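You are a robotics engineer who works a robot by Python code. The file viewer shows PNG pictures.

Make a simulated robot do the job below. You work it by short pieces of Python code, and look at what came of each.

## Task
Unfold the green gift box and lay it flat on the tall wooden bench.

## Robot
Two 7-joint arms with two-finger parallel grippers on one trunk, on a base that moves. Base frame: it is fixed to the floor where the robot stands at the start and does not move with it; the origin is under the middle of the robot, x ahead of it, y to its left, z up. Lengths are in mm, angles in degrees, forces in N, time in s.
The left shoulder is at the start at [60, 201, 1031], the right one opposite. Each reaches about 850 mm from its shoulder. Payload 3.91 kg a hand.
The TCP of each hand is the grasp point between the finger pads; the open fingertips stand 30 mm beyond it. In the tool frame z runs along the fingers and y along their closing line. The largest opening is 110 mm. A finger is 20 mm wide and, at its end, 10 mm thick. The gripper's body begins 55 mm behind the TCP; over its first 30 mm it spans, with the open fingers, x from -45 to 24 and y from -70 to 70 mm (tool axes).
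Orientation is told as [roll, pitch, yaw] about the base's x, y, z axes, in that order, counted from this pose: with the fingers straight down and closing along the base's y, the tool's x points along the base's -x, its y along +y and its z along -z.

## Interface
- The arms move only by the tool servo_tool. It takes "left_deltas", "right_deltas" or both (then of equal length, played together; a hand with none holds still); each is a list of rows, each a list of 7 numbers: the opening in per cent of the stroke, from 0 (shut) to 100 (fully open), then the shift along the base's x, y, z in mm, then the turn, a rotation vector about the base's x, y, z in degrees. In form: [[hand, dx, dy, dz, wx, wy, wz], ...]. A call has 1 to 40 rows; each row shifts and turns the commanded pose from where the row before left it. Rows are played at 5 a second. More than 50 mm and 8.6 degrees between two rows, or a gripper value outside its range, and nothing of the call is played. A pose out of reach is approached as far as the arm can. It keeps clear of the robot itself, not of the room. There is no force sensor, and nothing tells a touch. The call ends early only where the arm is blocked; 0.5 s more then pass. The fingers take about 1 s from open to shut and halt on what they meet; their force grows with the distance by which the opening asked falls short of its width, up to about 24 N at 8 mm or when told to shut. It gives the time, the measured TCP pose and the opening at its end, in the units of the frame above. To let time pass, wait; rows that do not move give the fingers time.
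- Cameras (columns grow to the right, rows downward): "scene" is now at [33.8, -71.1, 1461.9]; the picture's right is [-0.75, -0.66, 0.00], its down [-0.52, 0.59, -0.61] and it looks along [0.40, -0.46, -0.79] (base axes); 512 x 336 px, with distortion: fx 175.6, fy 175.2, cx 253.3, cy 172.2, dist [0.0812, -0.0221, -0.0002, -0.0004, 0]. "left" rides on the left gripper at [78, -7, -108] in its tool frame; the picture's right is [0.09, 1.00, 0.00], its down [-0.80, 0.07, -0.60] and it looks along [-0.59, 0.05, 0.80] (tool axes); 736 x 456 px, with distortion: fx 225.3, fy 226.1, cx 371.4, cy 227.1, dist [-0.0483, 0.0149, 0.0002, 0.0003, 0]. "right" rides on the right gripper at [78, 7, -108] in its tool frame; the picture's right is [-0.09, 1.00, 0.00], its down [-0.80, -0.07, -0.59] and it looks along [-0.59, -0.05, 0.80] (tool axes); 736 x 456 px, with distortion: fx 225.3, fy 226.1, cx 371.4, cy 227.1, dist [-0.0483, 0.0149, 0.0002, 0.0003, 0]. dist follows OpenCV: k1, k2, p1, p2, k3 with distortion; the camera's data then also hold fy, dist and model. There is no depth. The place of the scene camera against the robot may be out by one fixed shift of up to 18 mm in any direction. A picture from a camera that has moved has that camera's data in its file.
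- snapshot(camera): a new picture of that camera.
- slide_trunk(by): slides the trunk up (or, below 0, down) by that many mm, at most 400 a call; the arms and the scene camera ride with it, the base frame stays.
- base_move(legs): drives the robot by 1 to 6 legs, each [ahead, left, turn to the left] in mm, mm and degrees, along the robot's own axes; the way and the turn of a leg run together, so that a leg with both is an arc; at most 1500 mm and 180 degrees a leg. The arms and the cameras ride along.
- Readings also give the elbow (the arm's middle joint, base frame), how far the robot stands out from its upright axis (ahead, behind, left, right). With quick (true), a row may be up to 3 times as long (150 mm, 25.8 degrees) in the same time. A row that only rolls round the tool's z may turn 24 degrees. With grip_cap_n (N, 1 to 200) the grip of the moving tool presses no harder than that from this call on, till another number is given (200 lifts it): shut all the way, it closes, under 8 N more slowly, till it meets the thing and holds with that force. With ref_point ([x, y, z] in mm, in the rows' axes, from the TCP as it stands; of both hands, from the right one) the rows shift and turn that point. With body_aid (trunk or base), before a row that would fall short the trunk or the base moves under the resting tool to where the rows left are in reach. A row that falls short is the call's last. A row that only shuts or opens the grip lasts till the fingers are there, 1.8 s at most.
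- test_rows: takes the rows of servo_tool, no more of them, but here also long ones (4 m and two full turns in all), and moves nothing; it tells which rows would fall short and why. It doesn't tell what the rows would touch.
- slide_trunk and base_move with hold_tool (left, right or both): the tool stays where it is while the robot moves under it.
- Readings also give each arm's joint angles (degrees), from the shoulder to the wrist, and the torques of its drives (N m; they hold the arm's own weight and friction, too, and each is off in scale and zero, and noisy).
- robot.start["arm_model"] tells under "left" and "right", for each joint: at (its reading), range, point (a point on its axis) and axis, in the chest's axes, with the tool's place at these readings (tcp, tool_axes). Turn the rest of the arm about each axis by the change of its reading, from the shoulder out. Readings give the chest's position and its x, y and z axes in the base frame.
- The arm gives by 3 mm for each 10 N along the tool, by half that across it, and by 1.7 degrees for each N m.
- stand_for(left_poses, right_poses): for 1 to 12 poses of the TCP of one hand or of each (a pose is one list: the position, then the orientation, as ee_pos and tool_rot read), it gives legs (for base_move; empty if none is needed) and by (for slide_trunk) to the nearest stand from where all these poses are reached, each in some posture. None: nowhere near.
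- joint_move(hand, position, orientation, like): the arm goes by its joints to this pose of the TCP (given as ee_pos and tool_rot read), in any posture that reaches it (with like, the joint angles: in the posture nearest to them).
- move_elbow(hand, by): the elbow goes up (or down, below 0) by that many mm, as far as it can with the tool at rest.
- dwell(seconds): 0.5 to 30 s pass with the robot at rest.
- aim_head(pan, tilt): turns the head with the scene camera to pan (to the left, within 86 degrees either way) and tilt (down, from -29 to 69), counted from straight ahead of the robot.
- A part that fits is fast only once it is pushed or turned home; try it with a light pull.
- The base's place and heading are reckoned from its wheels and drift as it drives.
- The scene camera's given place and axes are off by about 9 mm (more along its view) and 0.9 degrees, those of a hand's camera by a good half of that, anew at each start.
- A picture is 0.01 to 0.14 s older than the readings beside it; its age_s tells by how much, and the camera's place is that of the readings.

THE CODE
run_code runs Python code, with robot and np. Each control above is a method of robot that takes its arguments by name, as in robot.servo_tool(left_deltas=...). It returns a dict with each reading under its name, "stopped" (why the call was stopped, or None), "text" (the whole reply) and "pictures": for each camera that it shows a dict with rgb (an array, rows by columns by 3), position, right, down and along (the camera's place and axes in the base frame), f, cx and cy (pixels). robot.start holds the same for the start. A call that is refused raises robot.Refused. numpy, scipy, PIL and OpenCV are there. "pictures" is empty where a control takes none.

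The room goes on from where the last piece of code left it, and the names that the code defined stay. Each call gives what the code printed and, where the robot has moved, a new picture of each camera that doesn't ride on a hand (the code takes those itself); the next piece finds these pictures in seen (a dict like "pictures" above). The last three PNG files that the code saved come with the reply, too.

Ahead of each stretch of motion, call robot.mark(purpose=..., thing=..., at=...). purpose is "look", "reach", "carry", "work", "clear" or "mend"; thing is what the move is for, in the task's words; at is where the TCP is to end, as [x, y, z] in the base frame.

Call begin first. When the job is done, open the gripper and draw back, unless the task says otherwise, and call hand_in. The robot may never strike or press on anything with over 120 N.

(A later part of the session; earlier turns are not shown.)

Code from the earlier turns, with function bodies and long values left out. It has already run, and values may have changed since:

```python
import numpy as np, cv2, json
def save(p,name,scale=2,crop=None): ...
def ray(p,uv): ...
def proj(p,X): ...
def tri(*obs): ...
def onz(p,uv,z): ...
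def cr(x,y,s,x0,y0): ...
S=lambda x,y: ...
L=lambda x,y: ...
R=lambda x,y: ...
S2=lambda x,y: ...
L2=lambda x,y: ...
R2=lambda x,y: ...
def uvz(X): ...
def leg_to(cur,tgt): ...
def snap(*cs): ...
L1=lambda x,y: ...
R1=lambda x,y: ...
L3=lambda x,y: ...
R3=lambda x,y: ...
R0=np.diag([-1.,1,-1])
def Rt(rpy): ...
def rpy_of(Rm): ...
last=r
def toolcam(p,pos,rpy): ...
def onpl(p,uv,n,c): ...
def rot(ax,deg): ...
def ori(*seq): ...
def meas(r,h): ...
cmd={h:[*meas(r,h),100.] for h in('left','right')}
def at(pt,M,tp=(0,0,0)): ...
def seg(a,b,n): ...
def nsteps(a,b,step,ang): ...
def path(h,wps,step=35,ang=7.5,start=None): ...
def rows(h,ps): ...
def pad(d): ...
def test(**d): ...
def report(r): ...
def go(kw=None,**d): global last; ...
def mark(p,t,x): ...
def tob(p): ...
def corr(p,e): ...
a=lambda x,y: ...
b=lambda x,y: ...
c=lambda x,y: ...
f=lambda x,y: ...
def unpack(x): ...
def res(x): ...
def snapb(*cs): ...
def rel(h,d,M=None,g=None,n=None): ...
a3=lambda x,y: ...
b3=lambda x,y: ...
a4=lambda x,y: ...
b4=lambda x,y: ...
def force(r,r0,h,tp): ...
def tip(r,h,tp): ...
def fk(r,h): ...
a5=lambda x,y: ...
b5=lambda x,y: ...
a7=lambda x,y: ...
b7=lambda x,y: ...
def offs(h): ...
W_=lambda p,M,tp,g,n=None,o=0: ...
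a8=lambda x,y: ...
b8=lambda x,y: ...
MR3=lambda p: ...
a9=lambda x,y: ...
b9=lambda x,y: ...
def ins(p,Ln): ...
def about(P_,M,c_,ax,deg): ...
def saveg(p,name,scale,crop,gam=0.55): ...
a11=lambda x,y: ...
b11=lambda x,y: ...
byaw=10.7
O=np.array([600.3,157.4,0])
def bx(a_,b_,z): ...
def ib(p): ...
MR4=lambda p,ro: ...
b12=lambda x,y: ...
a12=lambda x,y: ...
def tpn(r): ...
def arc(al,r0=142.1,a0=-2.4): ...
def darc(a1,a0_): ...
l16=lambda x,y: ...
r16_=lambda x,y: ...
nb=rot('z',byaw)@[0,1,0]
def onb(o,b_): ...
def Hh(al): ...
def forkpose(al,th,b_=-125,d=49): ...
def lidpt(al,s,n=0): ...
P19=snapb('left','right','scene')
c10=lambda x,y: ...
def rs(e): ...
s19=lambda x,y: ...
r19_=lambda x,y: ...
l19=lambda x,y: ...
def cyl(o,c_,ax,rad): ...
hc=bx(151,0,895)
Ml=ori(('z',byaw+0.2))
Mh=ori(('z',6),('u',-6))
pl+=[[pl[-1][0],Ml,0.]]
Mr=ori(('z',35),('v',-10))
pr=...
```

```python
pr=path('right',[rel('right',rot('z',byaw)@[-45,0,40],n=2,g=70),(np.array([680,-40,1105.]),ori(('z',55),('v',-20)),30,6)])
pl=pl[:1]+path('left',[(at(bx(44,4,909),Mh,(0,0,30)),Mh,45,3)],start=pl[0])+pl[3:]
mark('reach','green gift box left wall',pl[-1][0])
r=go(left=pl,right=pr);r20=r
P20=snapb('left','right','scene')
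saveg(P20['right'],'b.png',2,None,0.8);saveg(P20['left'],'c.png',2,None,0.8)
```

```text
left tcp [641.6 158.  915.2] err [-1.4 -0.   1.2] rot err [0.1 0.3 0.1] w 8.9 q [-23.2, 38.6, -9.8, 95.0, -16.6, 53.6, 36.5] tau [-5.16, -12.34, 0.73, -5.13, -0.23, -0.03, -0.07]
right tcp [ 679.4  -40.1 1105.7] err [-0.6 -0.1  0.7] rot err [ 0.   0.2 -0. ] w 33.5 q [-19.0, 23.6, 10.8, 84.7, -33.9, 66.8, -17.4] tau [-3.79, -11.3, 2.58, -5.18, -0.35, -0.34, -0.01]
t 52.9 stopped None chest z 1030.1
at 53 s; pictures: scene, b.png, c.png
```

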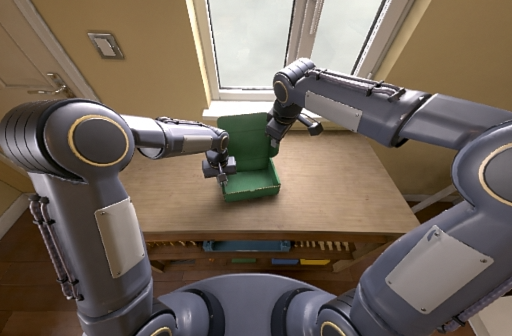

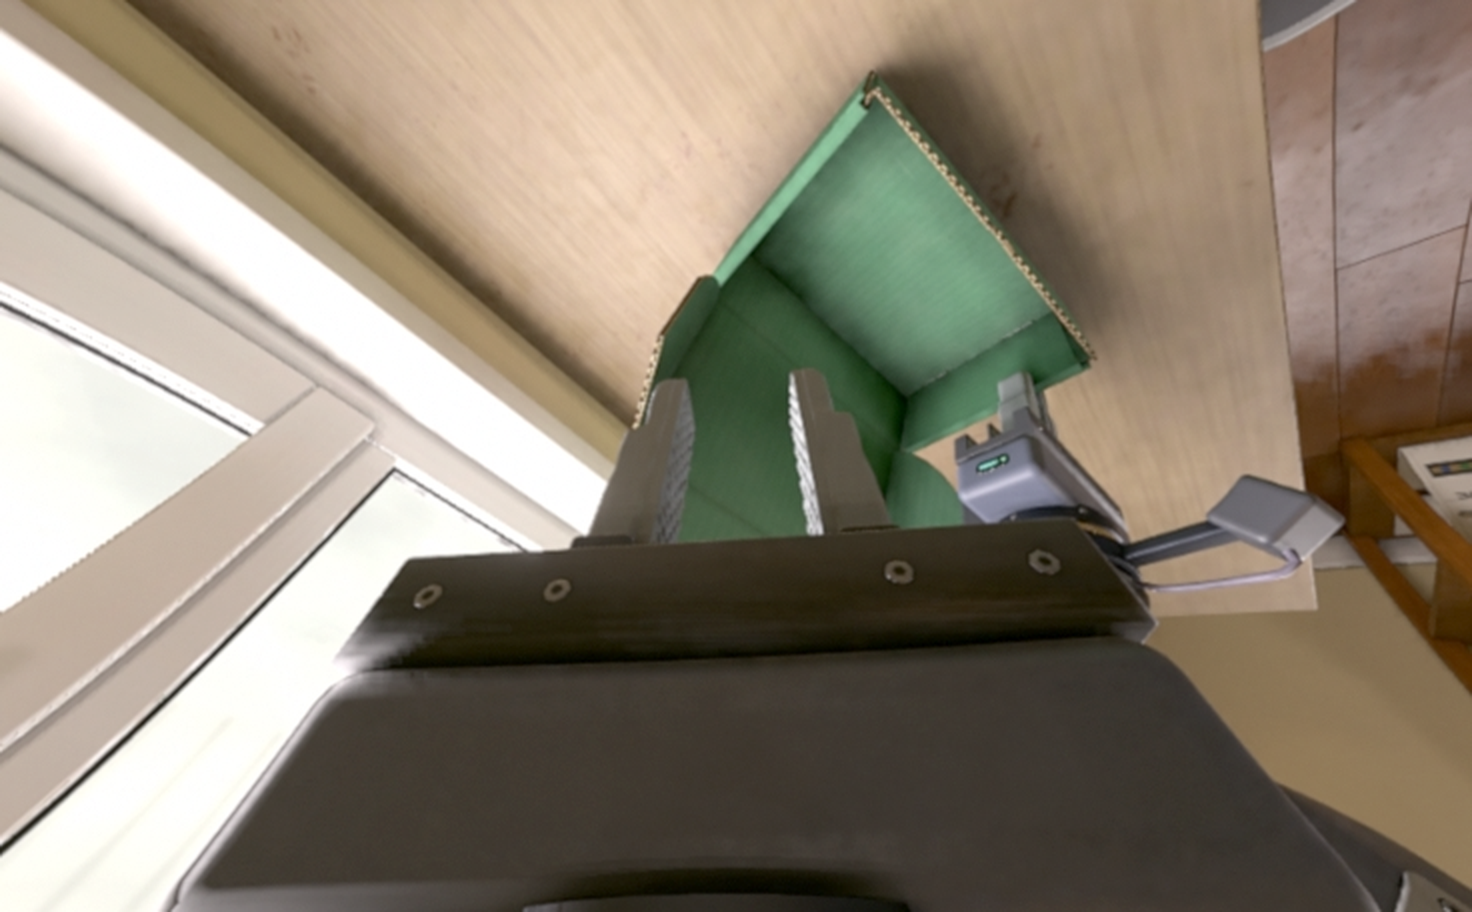

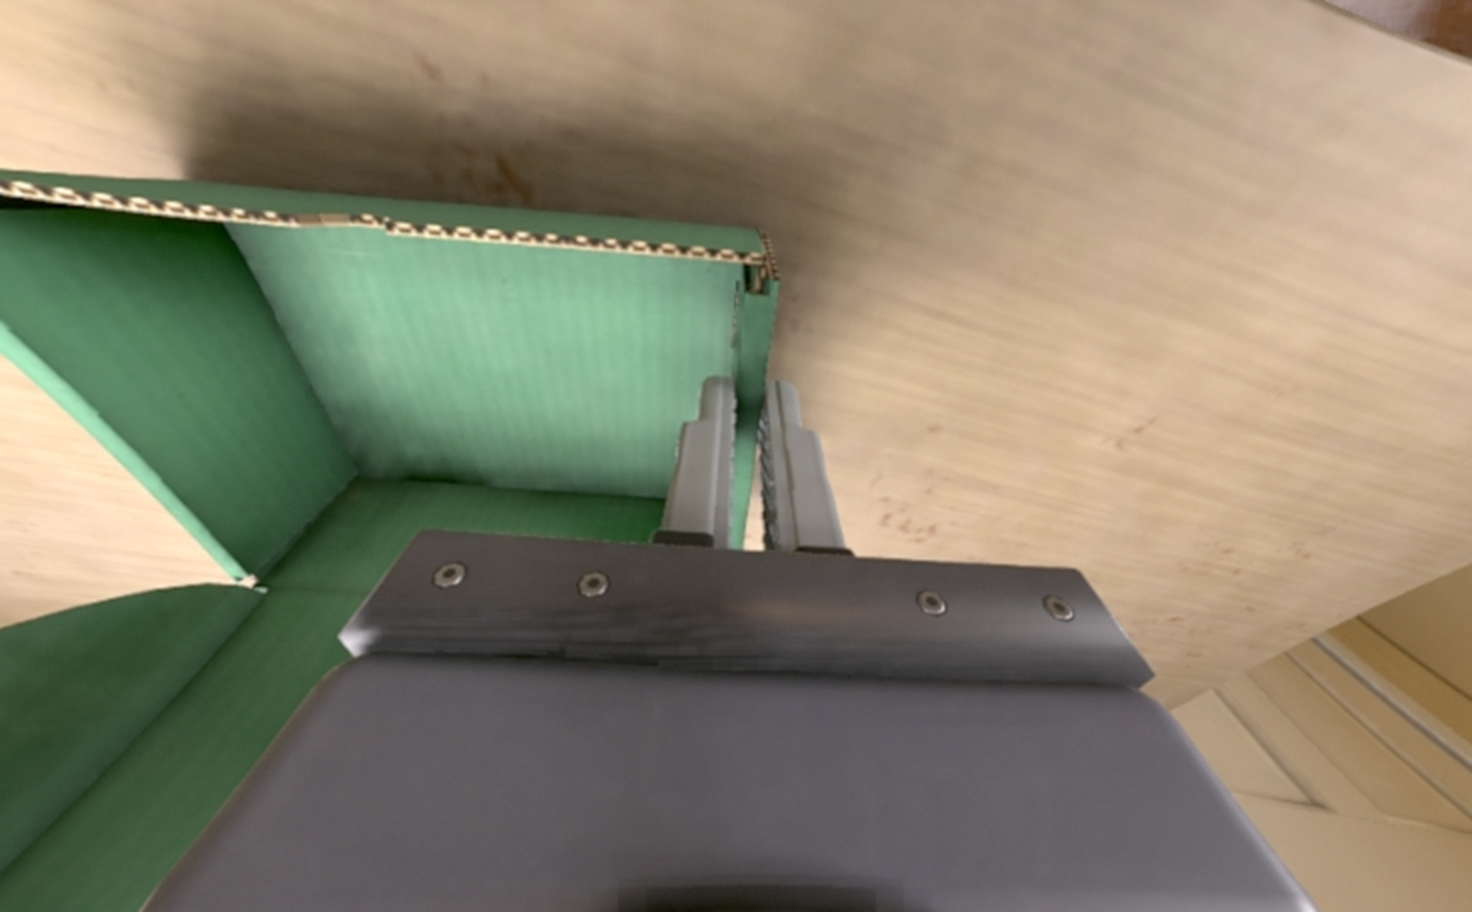

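```python
oldO,oldyaw=O.copy(),byaw
O=np.array([572.,166,0]);byaw=0.;nb=np.array([0,1.,0]);na=np.array([1.,0,0])
tgtL=np.array([614.3+1.2,161.5,cmd['left'][0][2]])
pl=path('left',[(tgtL,ori(),0,5)])
tilt=9.5
def flappose(side,fold,s,r_=48,tilt=9.5,h0=None):
    # side -1 right, +1 left ; fold 90 = pointing to the robot, 0 = flat
    T=rot('v',tilt);h=np.array(h0) if h0 is not None else bx(152,-216.5 if side<0 else -12.5,895)
    yaw=-side*(90-fold);Q=T@rot('z',yaw)
    return h+T@[0,0,s+30]+Q@[-r_,0,0],Q@R0
pr=path('right',[(*flappose(-1,70,158),30,6)])
mark('carry','green gift box',tgtL)
r=go(left=pl,right=pr);r21=r
P21=snapb('left','right','scene')
saveg(P21['right'],'b.png',2,None,0.8);saveg(P21['left'],'c.png',2,None,0.8);saveg(P21['scene'],'a.png',8,(170,90,330,220),0.8)
```

```text
left tcp [613.5 161.7 915.1] err [-2.   0.2  1.1] rot err [ 0.1  0.4 -0.2] w 8.7 q [-22.4, 34.9, -7.6, 101.3, -19.2, 51.4, 28.3] tau [-4.0, -10.09, 0.68, -4.35, -0.25, 0.18, -0.14]
right tcp [ 709.6  -67.3 1087.3] err [-1.  -0.4 -0.6] rot err [ 0.1  0.2 -0.2] w 33.5 q [-15.4, 43.8, 4.6, 51.2, -18.6, 100.8, 0.4] tau [-5.61, -16.06, 2.36, -4.48, -0.11, 0.15, 0.01]
t 54.6 stopped None chest z 1030.1
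at 55 s; pictures: scene, b.png, c.png, a.png
```

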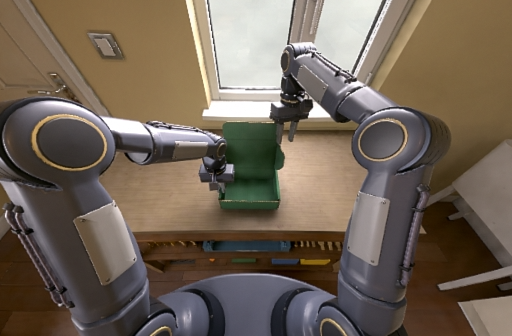

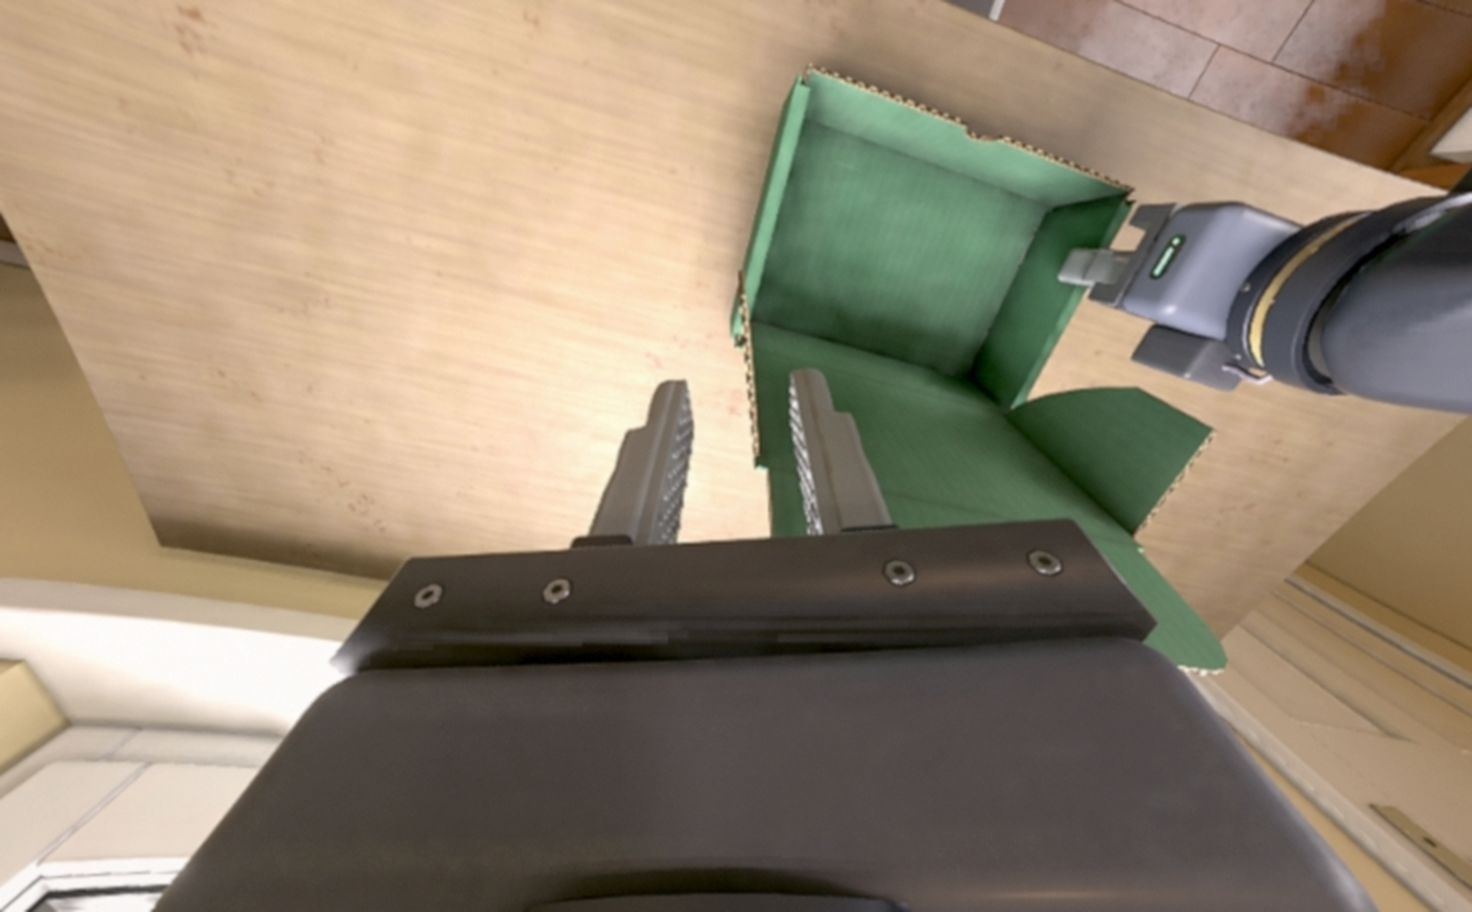

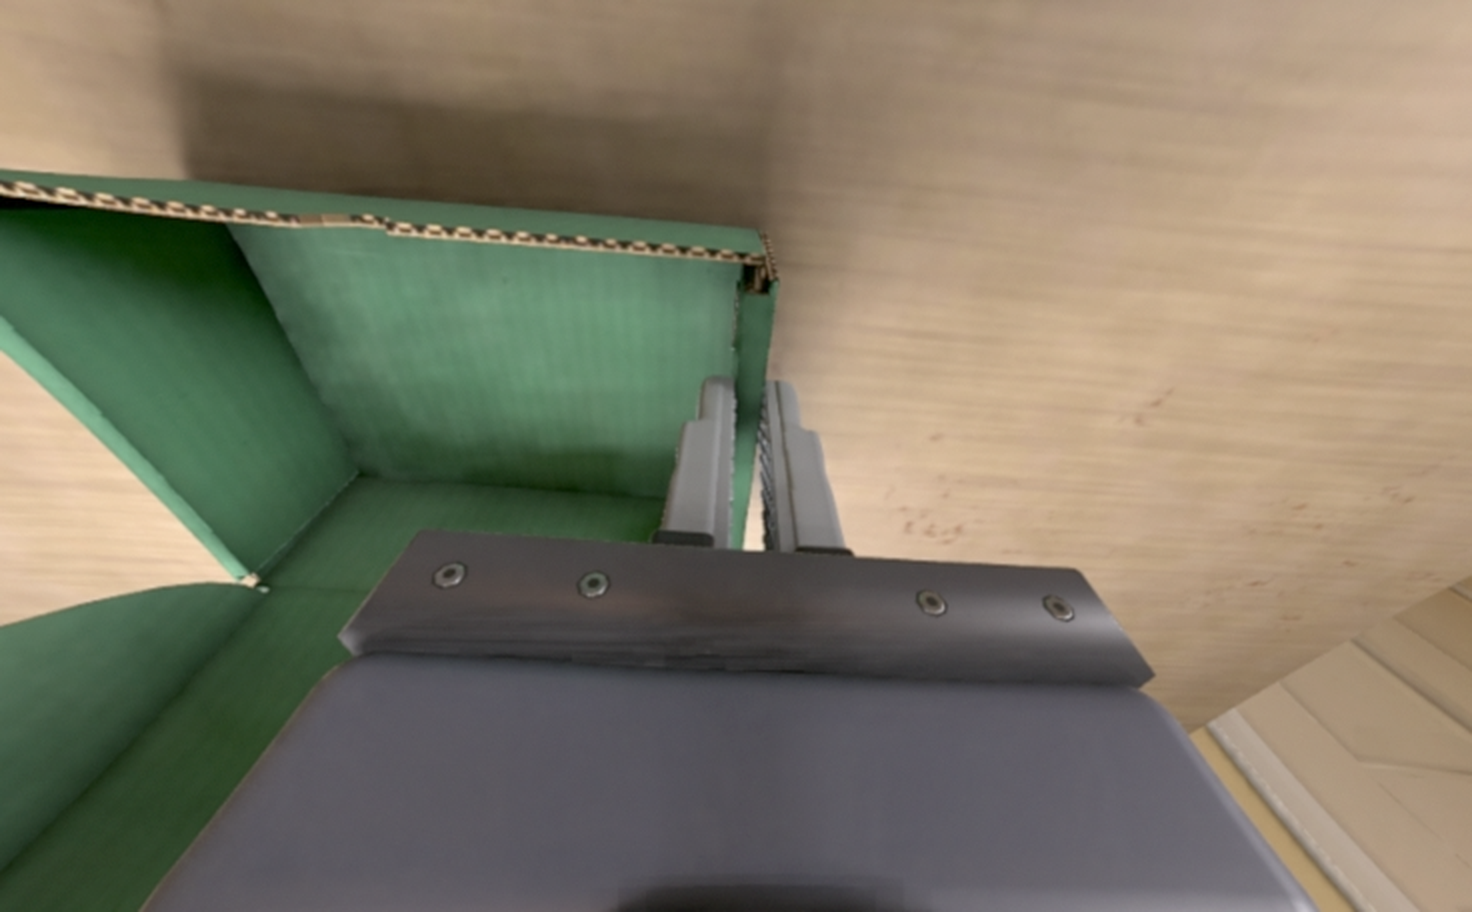

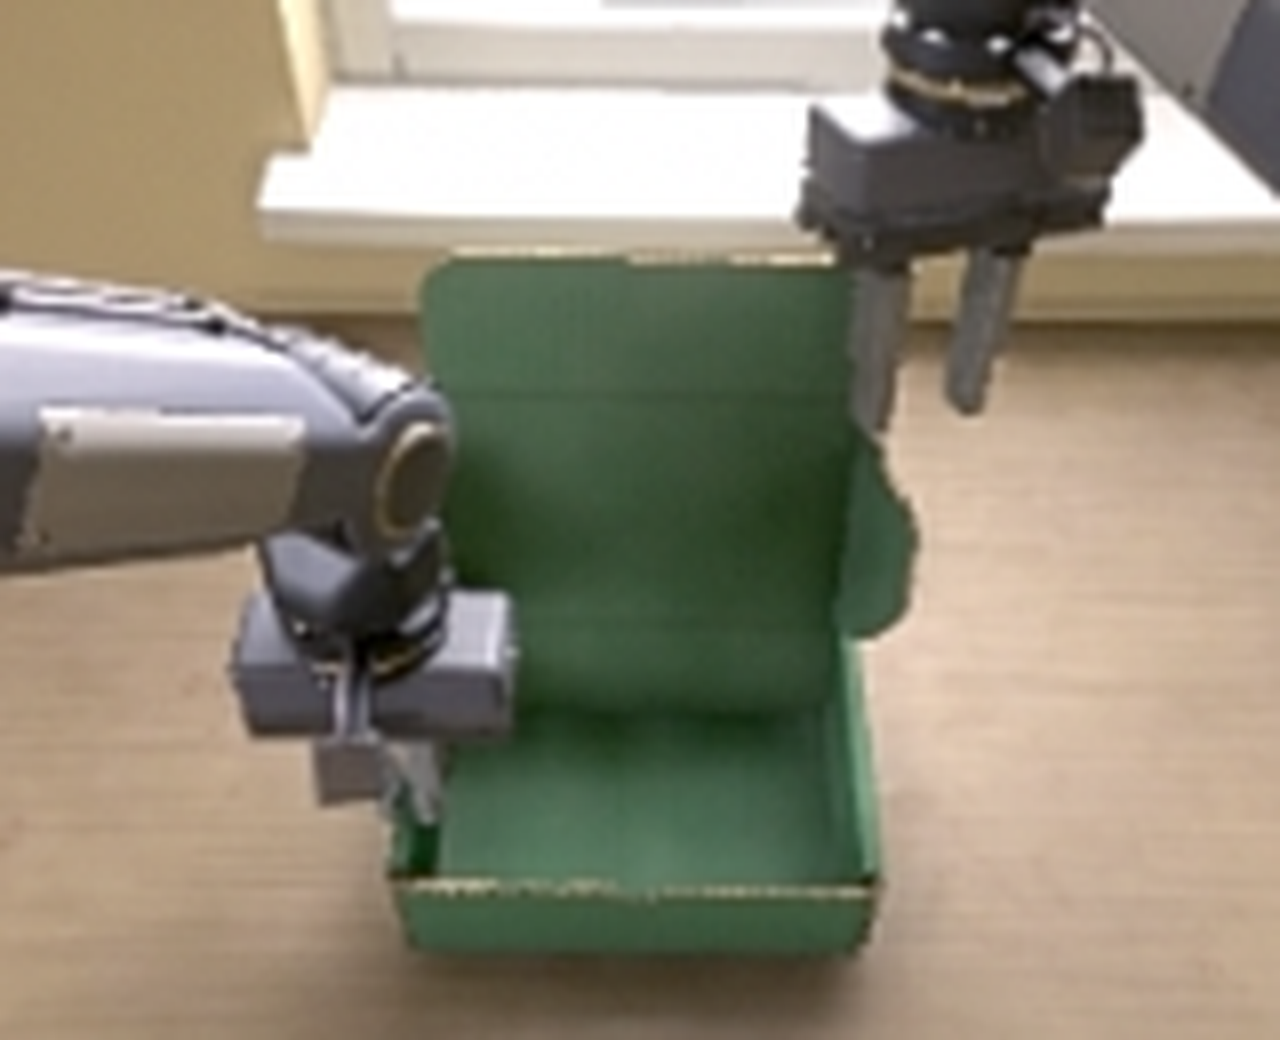

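```python
s21=lambda x,y:(P21['scene'],cr(x,y,8,170,90));r21_=lambda x,y:(P21['right'],cr(x,y,2,0,0));l21=lambda x,y:(P21['left'],cr(x,y,2,0,0))
def T3(*o): X_,e=tri(*o);return ib(X_),e
print('R flap corner',T3(r21_(743,292),s21(912,515)),'lid corner R',T3(r21_(765,468),s21(858,402)))
print('hinge bottom R',T3(l21(265,590),s21(840,622)),'FR',T3(r21_(800,76),s21(880,875)),'FL',T3(r21_(1132,200),l21(778,281)))
print('tuckTL',T3(r21_(1205,672),s21(447,255)))
print('L flap',[ib(x) for x in cyl(r21_(1137,537),bx(151,0,895),nb,130)],[ib(x) for x in cyl(r21_(757,465),bx(151,0,895),nb,130)],ib(onz(*r21_(1012,410),897)))
print('right wall',[ib(onz(*r21_(*q),895.3)) for q in((797,80),(808,86),(745,270),(757,275))],[ib(onz(*l21(*q),895.3)) for q in((0,345),(0,322),(238,580),(246,574))])
saveg(P21['right'],'a.png',6,(330,20,620,290),0.7)
```

```text
R flap corner (array([ 103.9, -236.8, 1027.8]), [3.8, 3.8]) lid corner R (array([ 168. , -213.9, 1036.6]), [0.1, 0.1])
hinge bottom R (array([ 153.5, -220.1,  895.3]), [0.5, 0.5]) FR (array([  -1.2, -227.9,  898.2]), [1.5, 1.5]) FL (array([ -1.7,  -0.7, 891.9]), [1.3, 1.3])
tuckTL (array([ 186.1,  -32. , 1099.3]), [1.3, 1.3])
L flap [array([ 168.9,   -2.7, 1023.8]), array([261.6, 270.5, 826.7])] [array([ 174.2, -214.7, 1022.9]), array([ 267. , -175. ,  836.3])] [146.4 -10.5 897. ]
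right wall [array([  -0.3, -230.1,  895.3]), array([   0.6, -223.4,  895.3]), array([ 103.1, -232.7,  895.3]), array([ 104.1, -224.5,  895.3])] [array([  36.1, -228.8,  895.3]), array([  28.6, -222.3,  895.3]), array([ 147.7, -228.8,  895.3]), array([ 142.9, -222.5,  895.3])]
at 55 s; pictures: a.png
```

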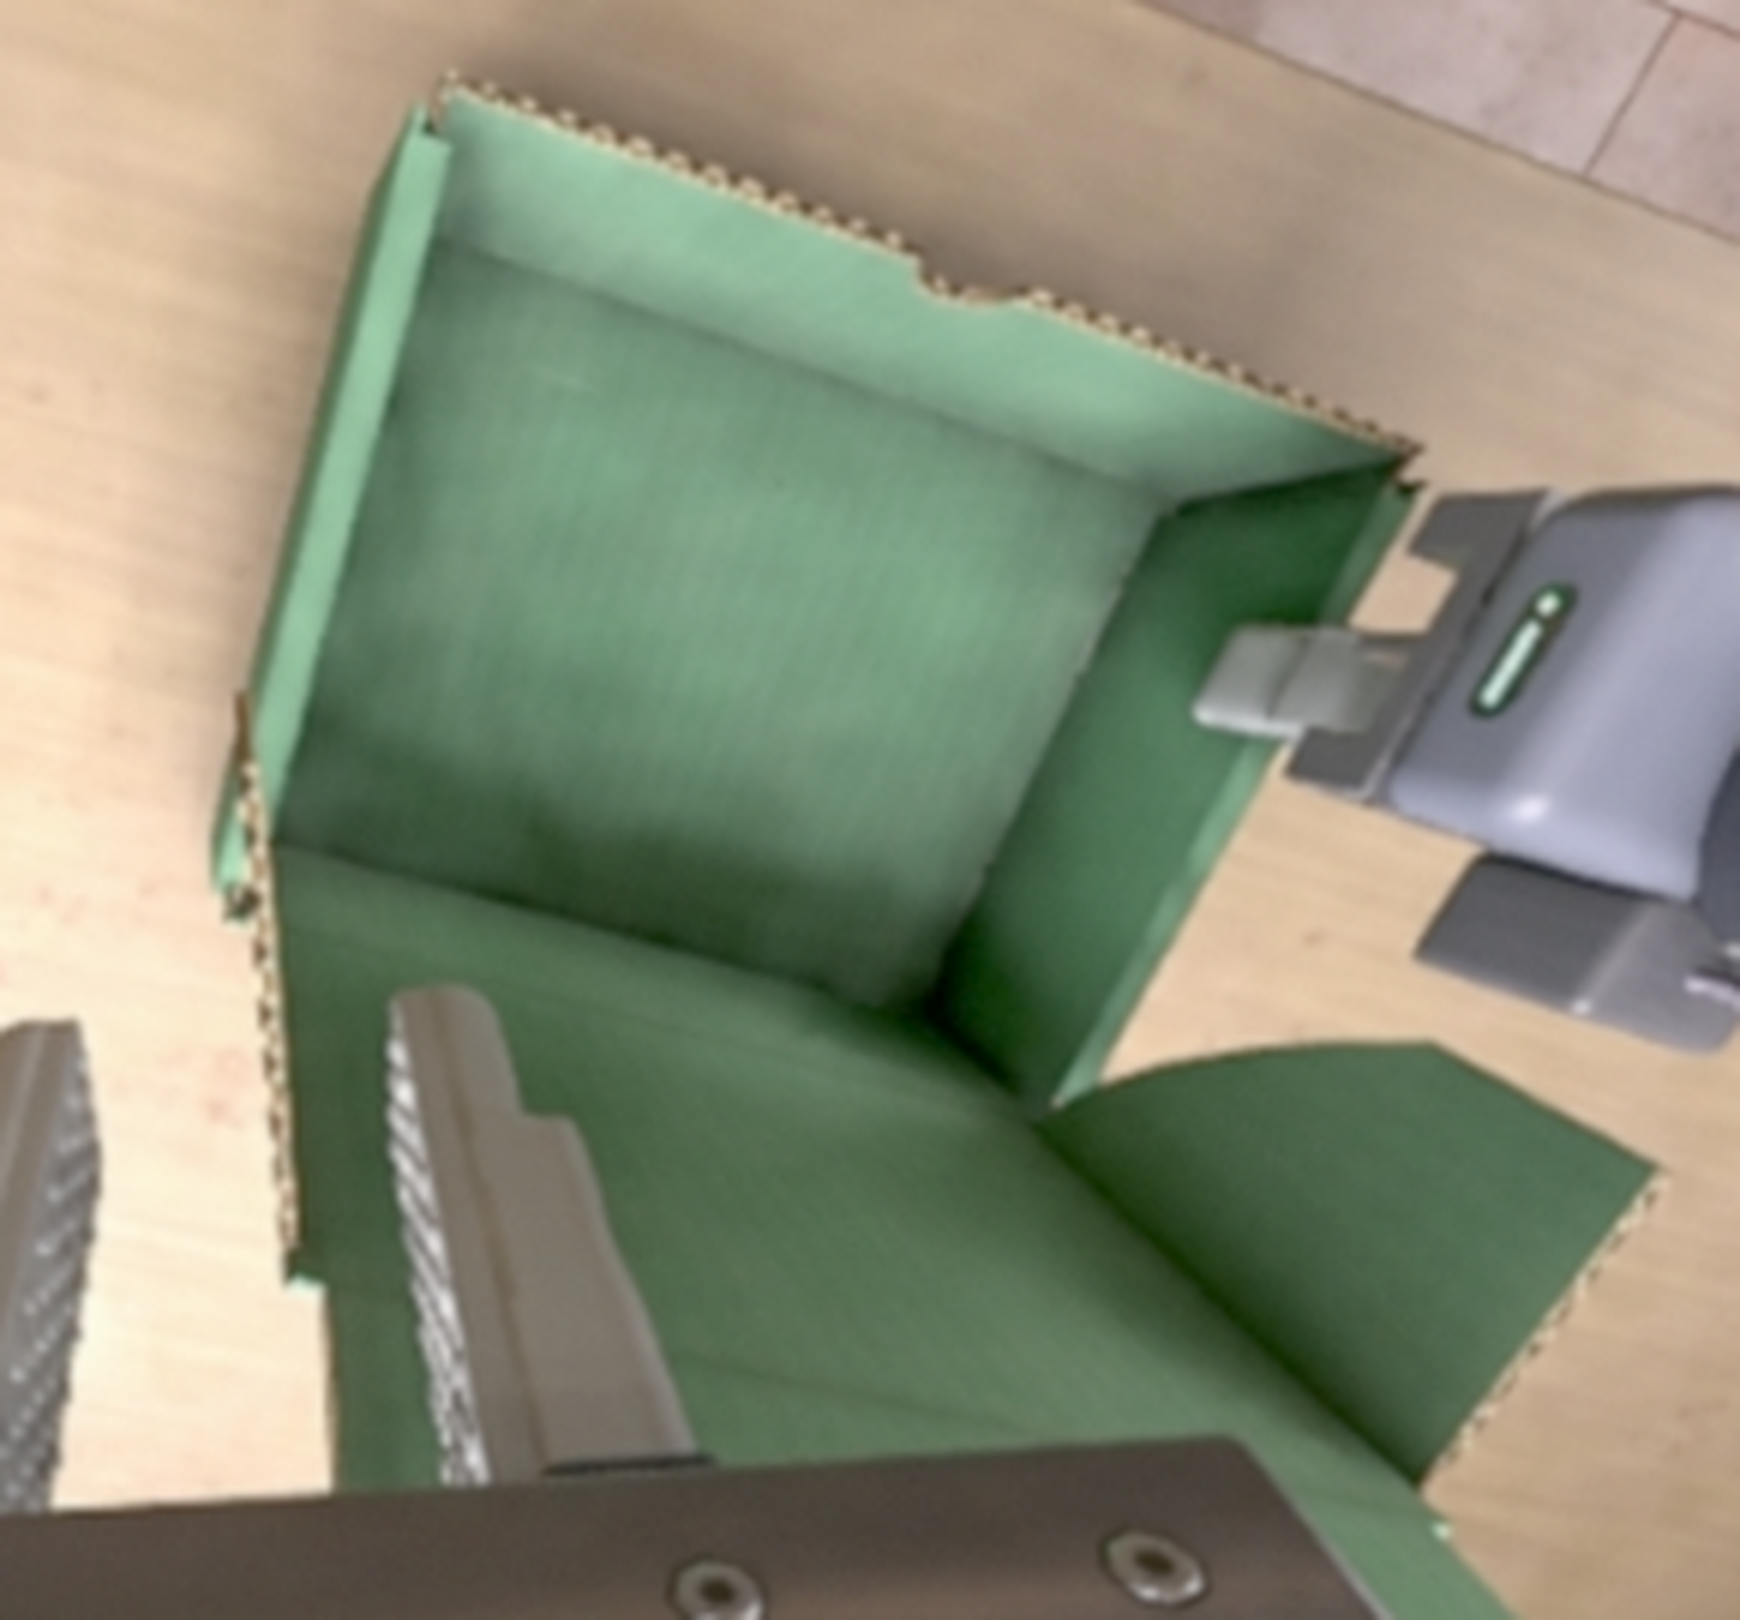

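```python
h0=bx(151.5,-218,895)
fp=lambda fo,s:flappose(-1,fo,s,48,8.5,h0)
wp=[(*fp(70,100),22,2),(*fp(70,99),2,1)]+[(*fp(fo,99),2,1) for fo in np.linspace(70,-25,13)[1:]]+[(*fp(-17,99),2,1),(*fp(-9,99),10,1),(*fp(-2,110),30,1),(*fp(0,150),30,1)]
pr=path('right',wp);test(right=pr)
mark('work','green gift box right dust flap',pr[14][0])
r=go(right=pr);r22=r
P22=snapb('left','right','scene')
saveg(P22['right'],'b.png',2,None,0.8);saveg(P22['left'],'c.png',2,None,0.8);saveg(P22['scene'],'a.png',8,(170,90,330,220),0.8)
```

```text
every row is in reach
left tcp [613.7 161.5 915.1] err [-1.8  0.   1.1] rot err [ 0.   0.2 -0.2] w 8.7 q [-22.5, 34.9, -7.6, 101.4, -19.3, 51.3, 28.4] tau [-4.07, -10.79, 0.23, -3.7, -0.39, -0.26, -0.03]
right tcp [ 749.4  -98.5 1071.3] err [-0.7  1.5 -1.7] rot err [0.2 0.2 0.1] w 33.2 q [-7.4, 50.2, 15.7, 41.4, -28.4, 103.6, -72.2] tau [-5.95, -16.42, 2.55, -4.48, 0.04, 0.15, 0.08]
t 58.8 stopped None chest z 1030.1
at 59 s; pictures: scene, b.png, c.png, a.png
```

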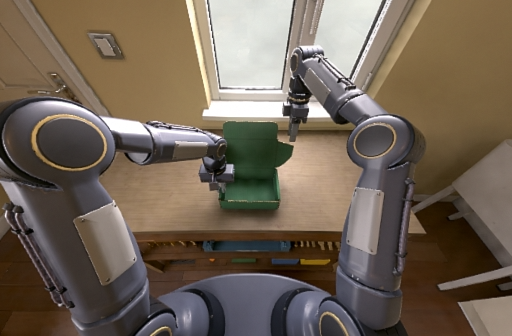

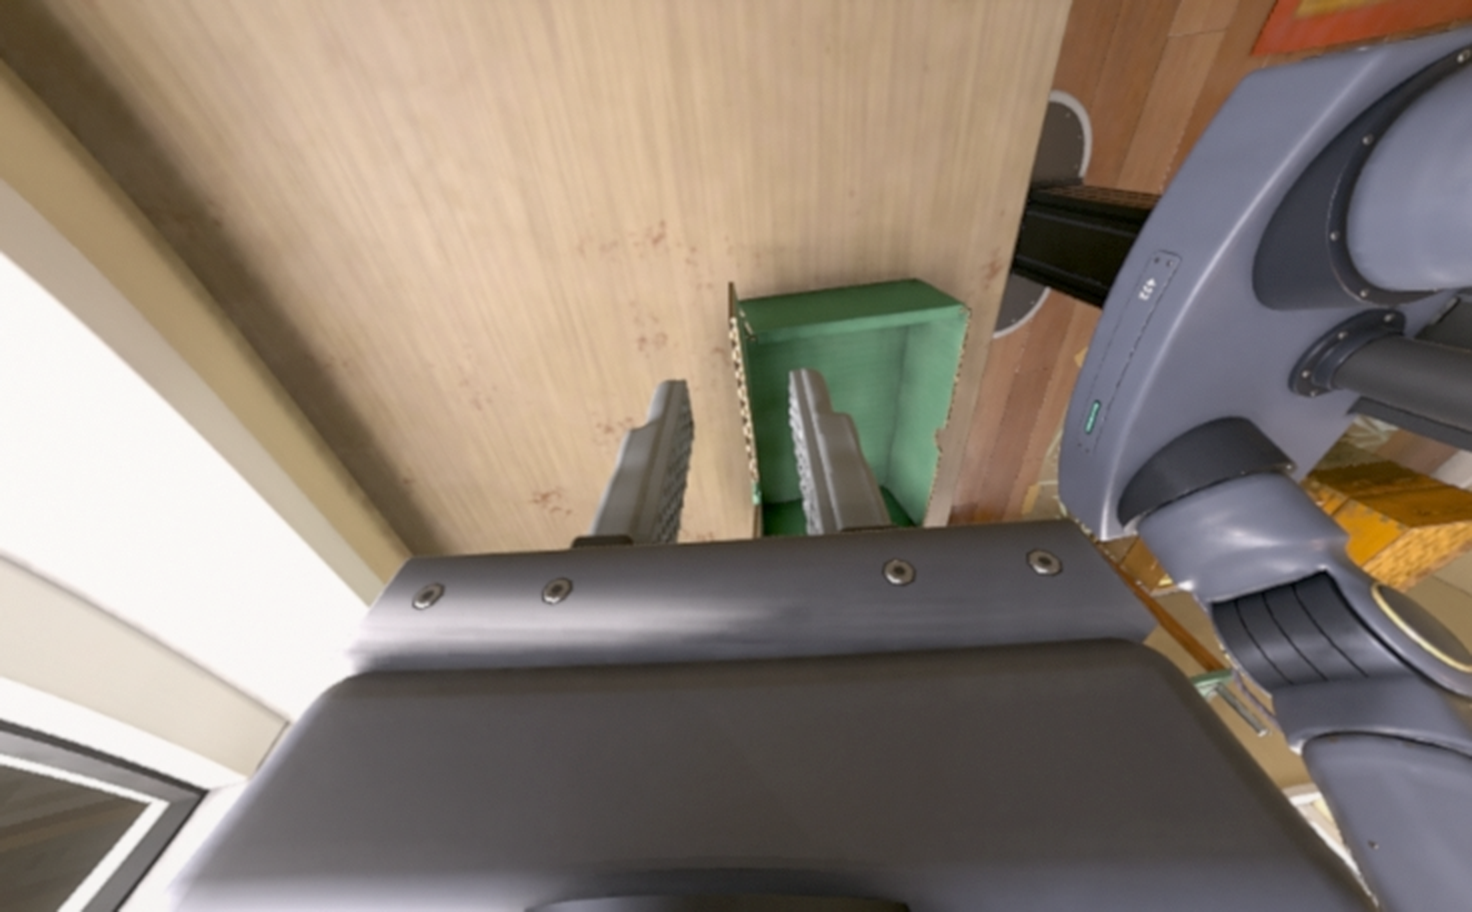

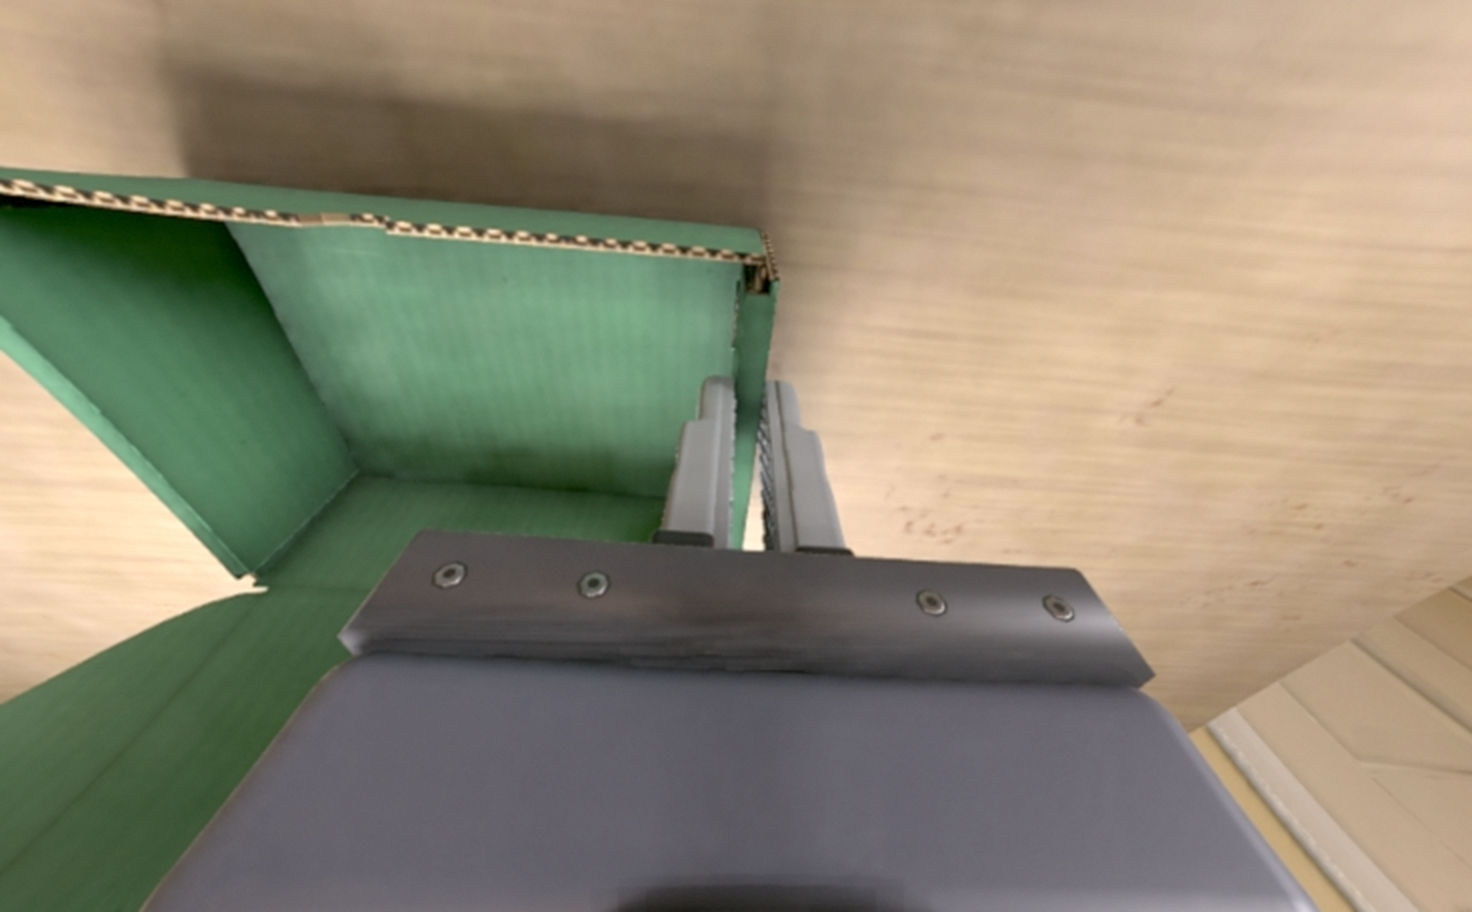

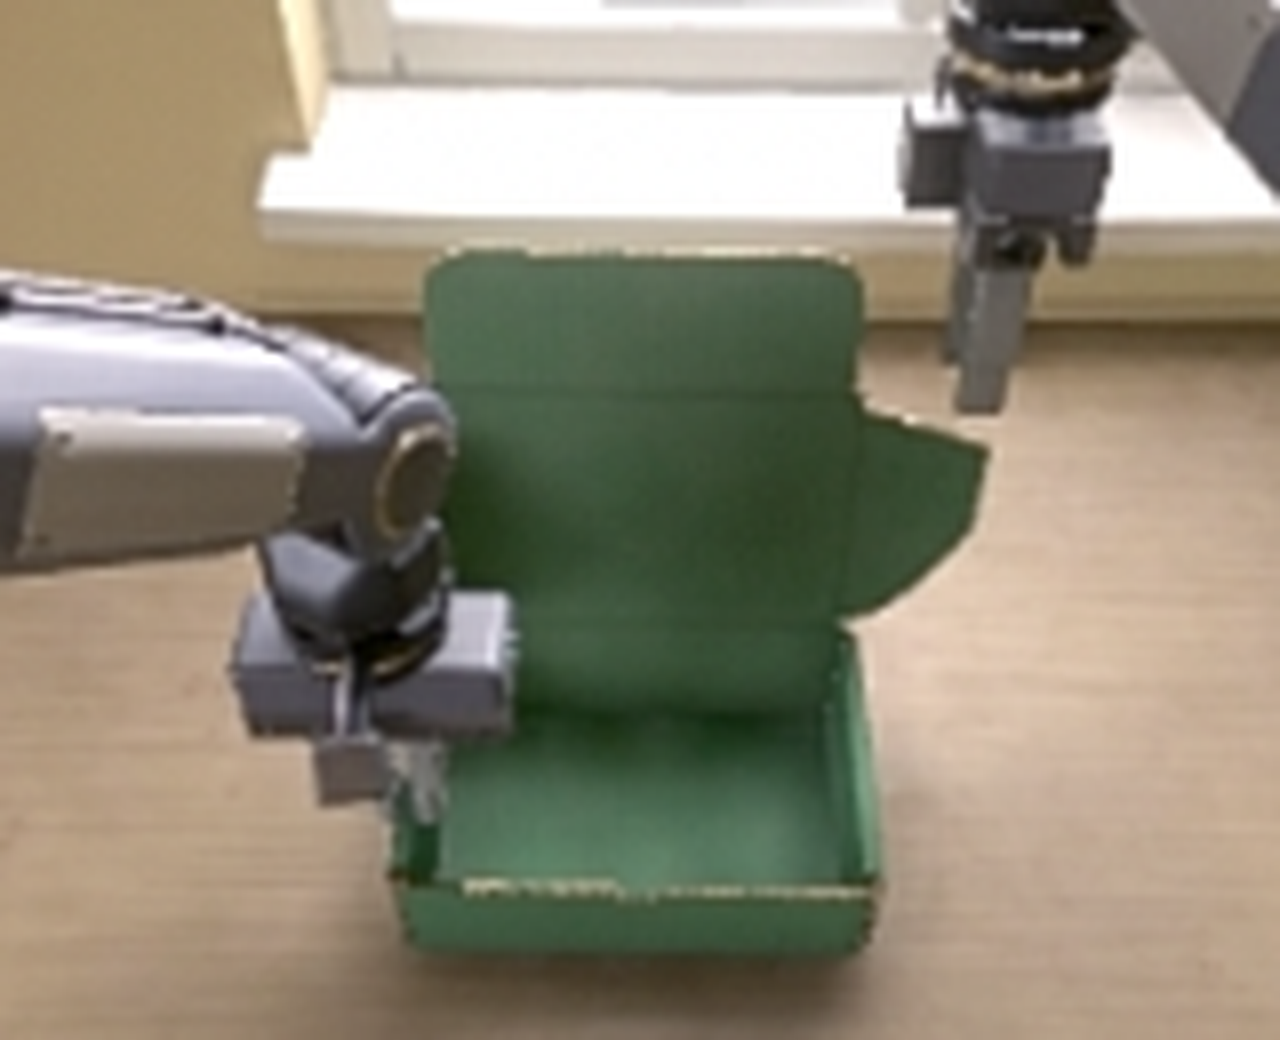

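```python
wp=[(np.array([685,-85,1060.]),ori(('z',66),('v',4)),30,3),(bx(55,-226,950),ori(('z',8)),30,7),(bx(55,-226,915),ori(),28,2)]
pr=path('right',wp);pr+=[[pr[-1][0],ori(),0.]]
print(max(np.linalg.norm(x[4:]) for x in rows('right',pr)))
test(right=pr)
```

```text
8.303686991228878
every row is in reach
at 59 s; pictures: scene
```

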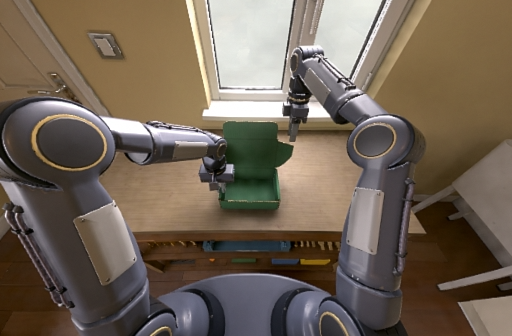

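```python
mark('reach','green gift box right wall',pr[-1][0])
r=go(right=pr);r23=r
P23=snapb('left','right','scene')
saveg(P23['right'],'b.png',6,(270,90,470,290),0.7);saveg(P23['left'],'c.png',2,None,0.8)
print(ib(tip(r,'right',(0,0,29.8))),ib(tip(r,'left',(0,0,29.8))))
```

```text
left tcp [613.5 161.2 915. ] err [-2.  -0.3  1. ] rot err [-0.1  0.2 -0.3] w 8.7 q [-22.5, 34.9, -7.6, 101.2, -19.2, 51.5, 28.3] tau [-3.62, -10.15, -0.25, -4.27, -0.58, 0.19, -0.04]
right tcp [628.5 -59.  915. ] err [1.5 1.  0. ] rot err [ 0.1  0.2 -0.1] w 8.7 q [-16.7, 35.8, -1.2, 98.9, -23.3, 53.4, 31.6] tau [-3.31, -12.94, 1.53, -3.96, -0.43, 0.22, -0.05]
t 62.1 stopped None chest z 1030.2
[  56.4 -224.9  885.2] [ 41.4  -4.8 885.2]
at 62 s; pictures: scene, b.png, c.png
```

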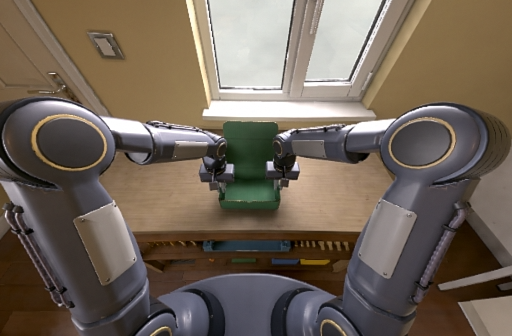

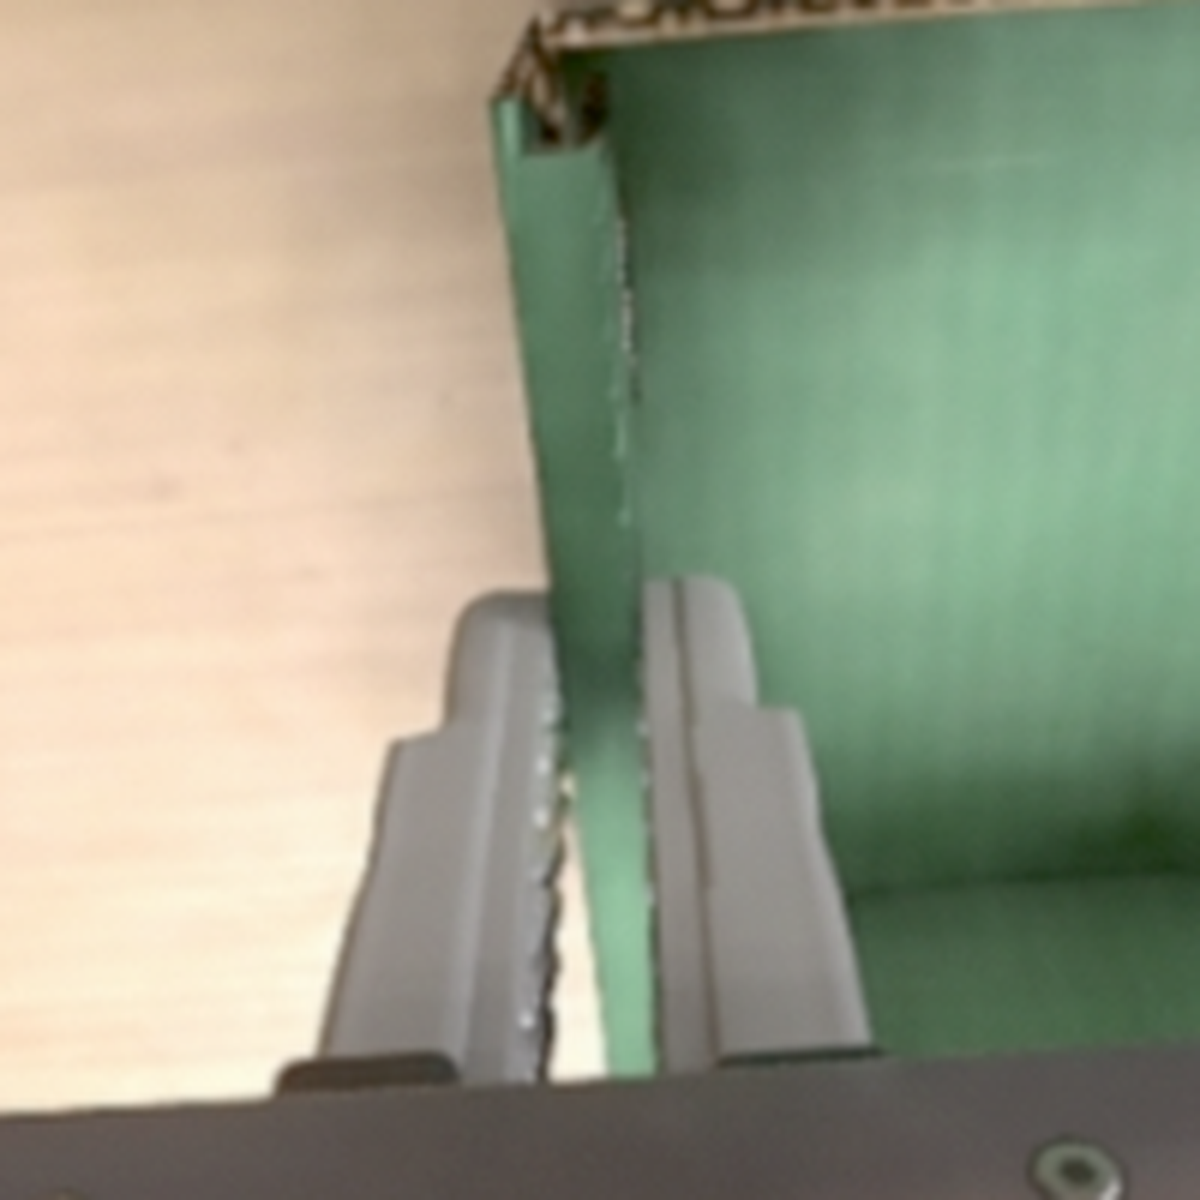

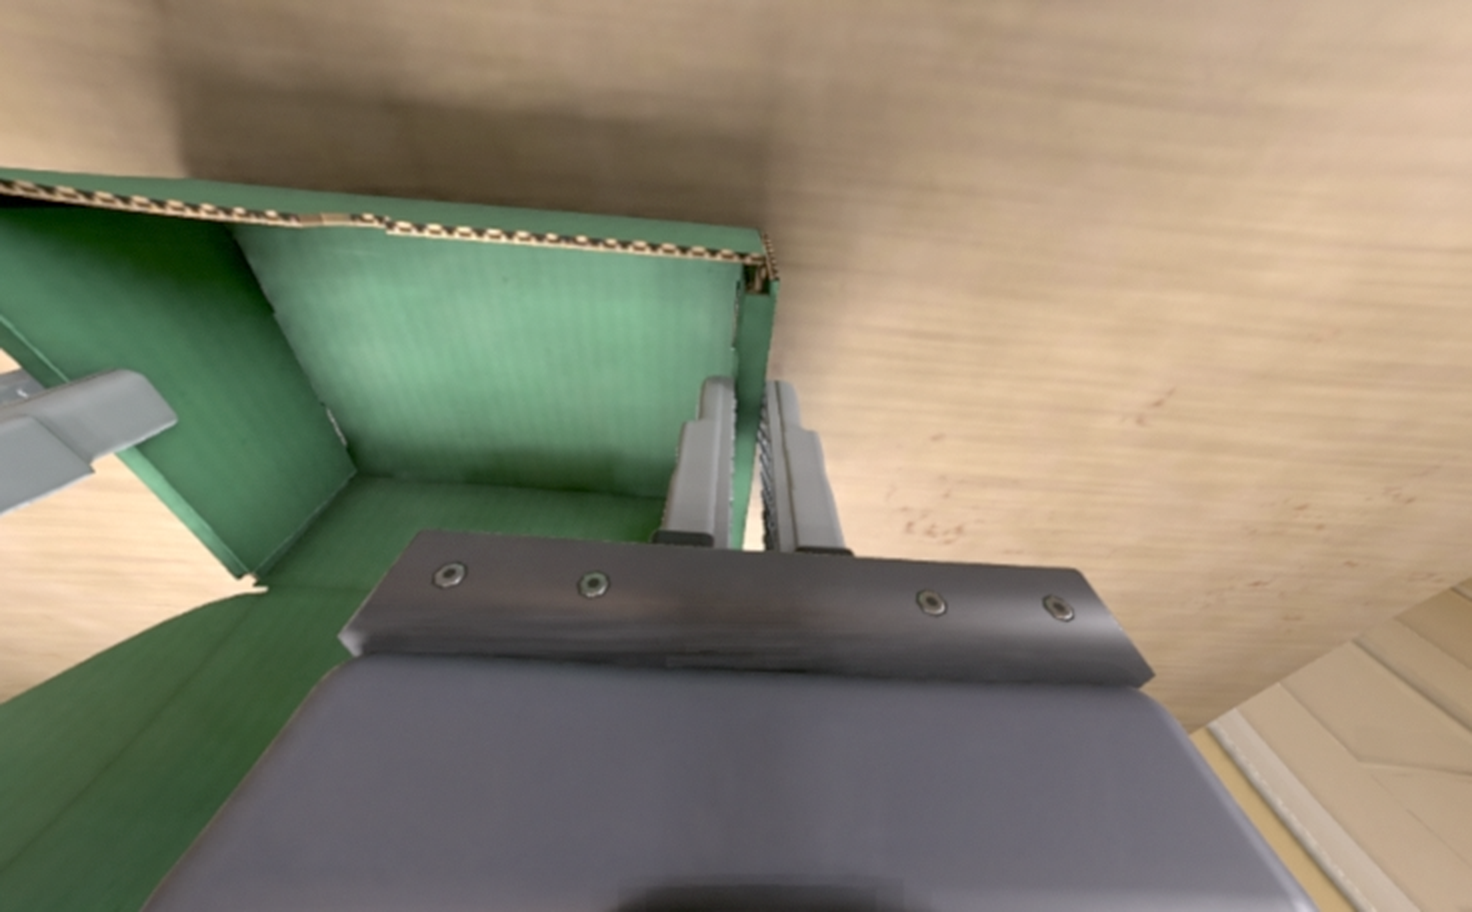

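```python
pivR=cmd['right'][0]+R0@[0,-4.35,29.8]
def rollpose(piv,side,phi,d=10):
    p=np.radians(phi);dl=(d*(1-np.cos(p))+8.7*np.sin(p))/np.cos(p);w=8.7*np.cos(p)+(d+dl)*np.sin(p)
    M=ori(('u',-side*phi));return at(piv,M,(0,side*w/2,29.8)),M
pr=path('right',[(*rollpose(pivR,-1,p),0,1) for p in(5,10,15,20,25)])
mark('work','green gift box right inner wall',pr[-1][0])
r=go(right=pr);r24=r
print('F',force(r,r23,'right',(0,0,25)),'FL',force(r,r23,'left',(0,0,25)))
P24=snapb('left','right','scene')
saveg(P24['right'],'b.png',6,(270,90,470,290),0.7);saveg(P24['left'],'c.png',4,(0,70,400,320),0.7)
```

```text
left tcp [613.4 161.6 915. ] err [-2.1  0.1  1. ] rot err [ 0.   0.3 -0.3] w 8.7 q [-22.4, 34.8, -7.6, 101.3, -19.2, 51.5, 28.2] tau [-4.14, -10.05, 0.76, -4.52, -0.09, -0.15, -0.03]
right tcp [627.5 -69.5 914.5] err [ 0.5  1.  -0.7] rot err [-0.4 -0.1 -0.4] w 11.5 q [6.3, 32.2, 11.8, 102.5, -2.6, 45.1, 6.2] tau [-5.43, -13.39, 5.01, -3.39, 0.81, 0.1, 0.05]
t 63.5 stopped None chest z 1030.1
F [-0.3  7.1  2.6] FL [ 0.1 -3.  -0.3]
at 63 s; pictures: scene, b.png, c.png
```

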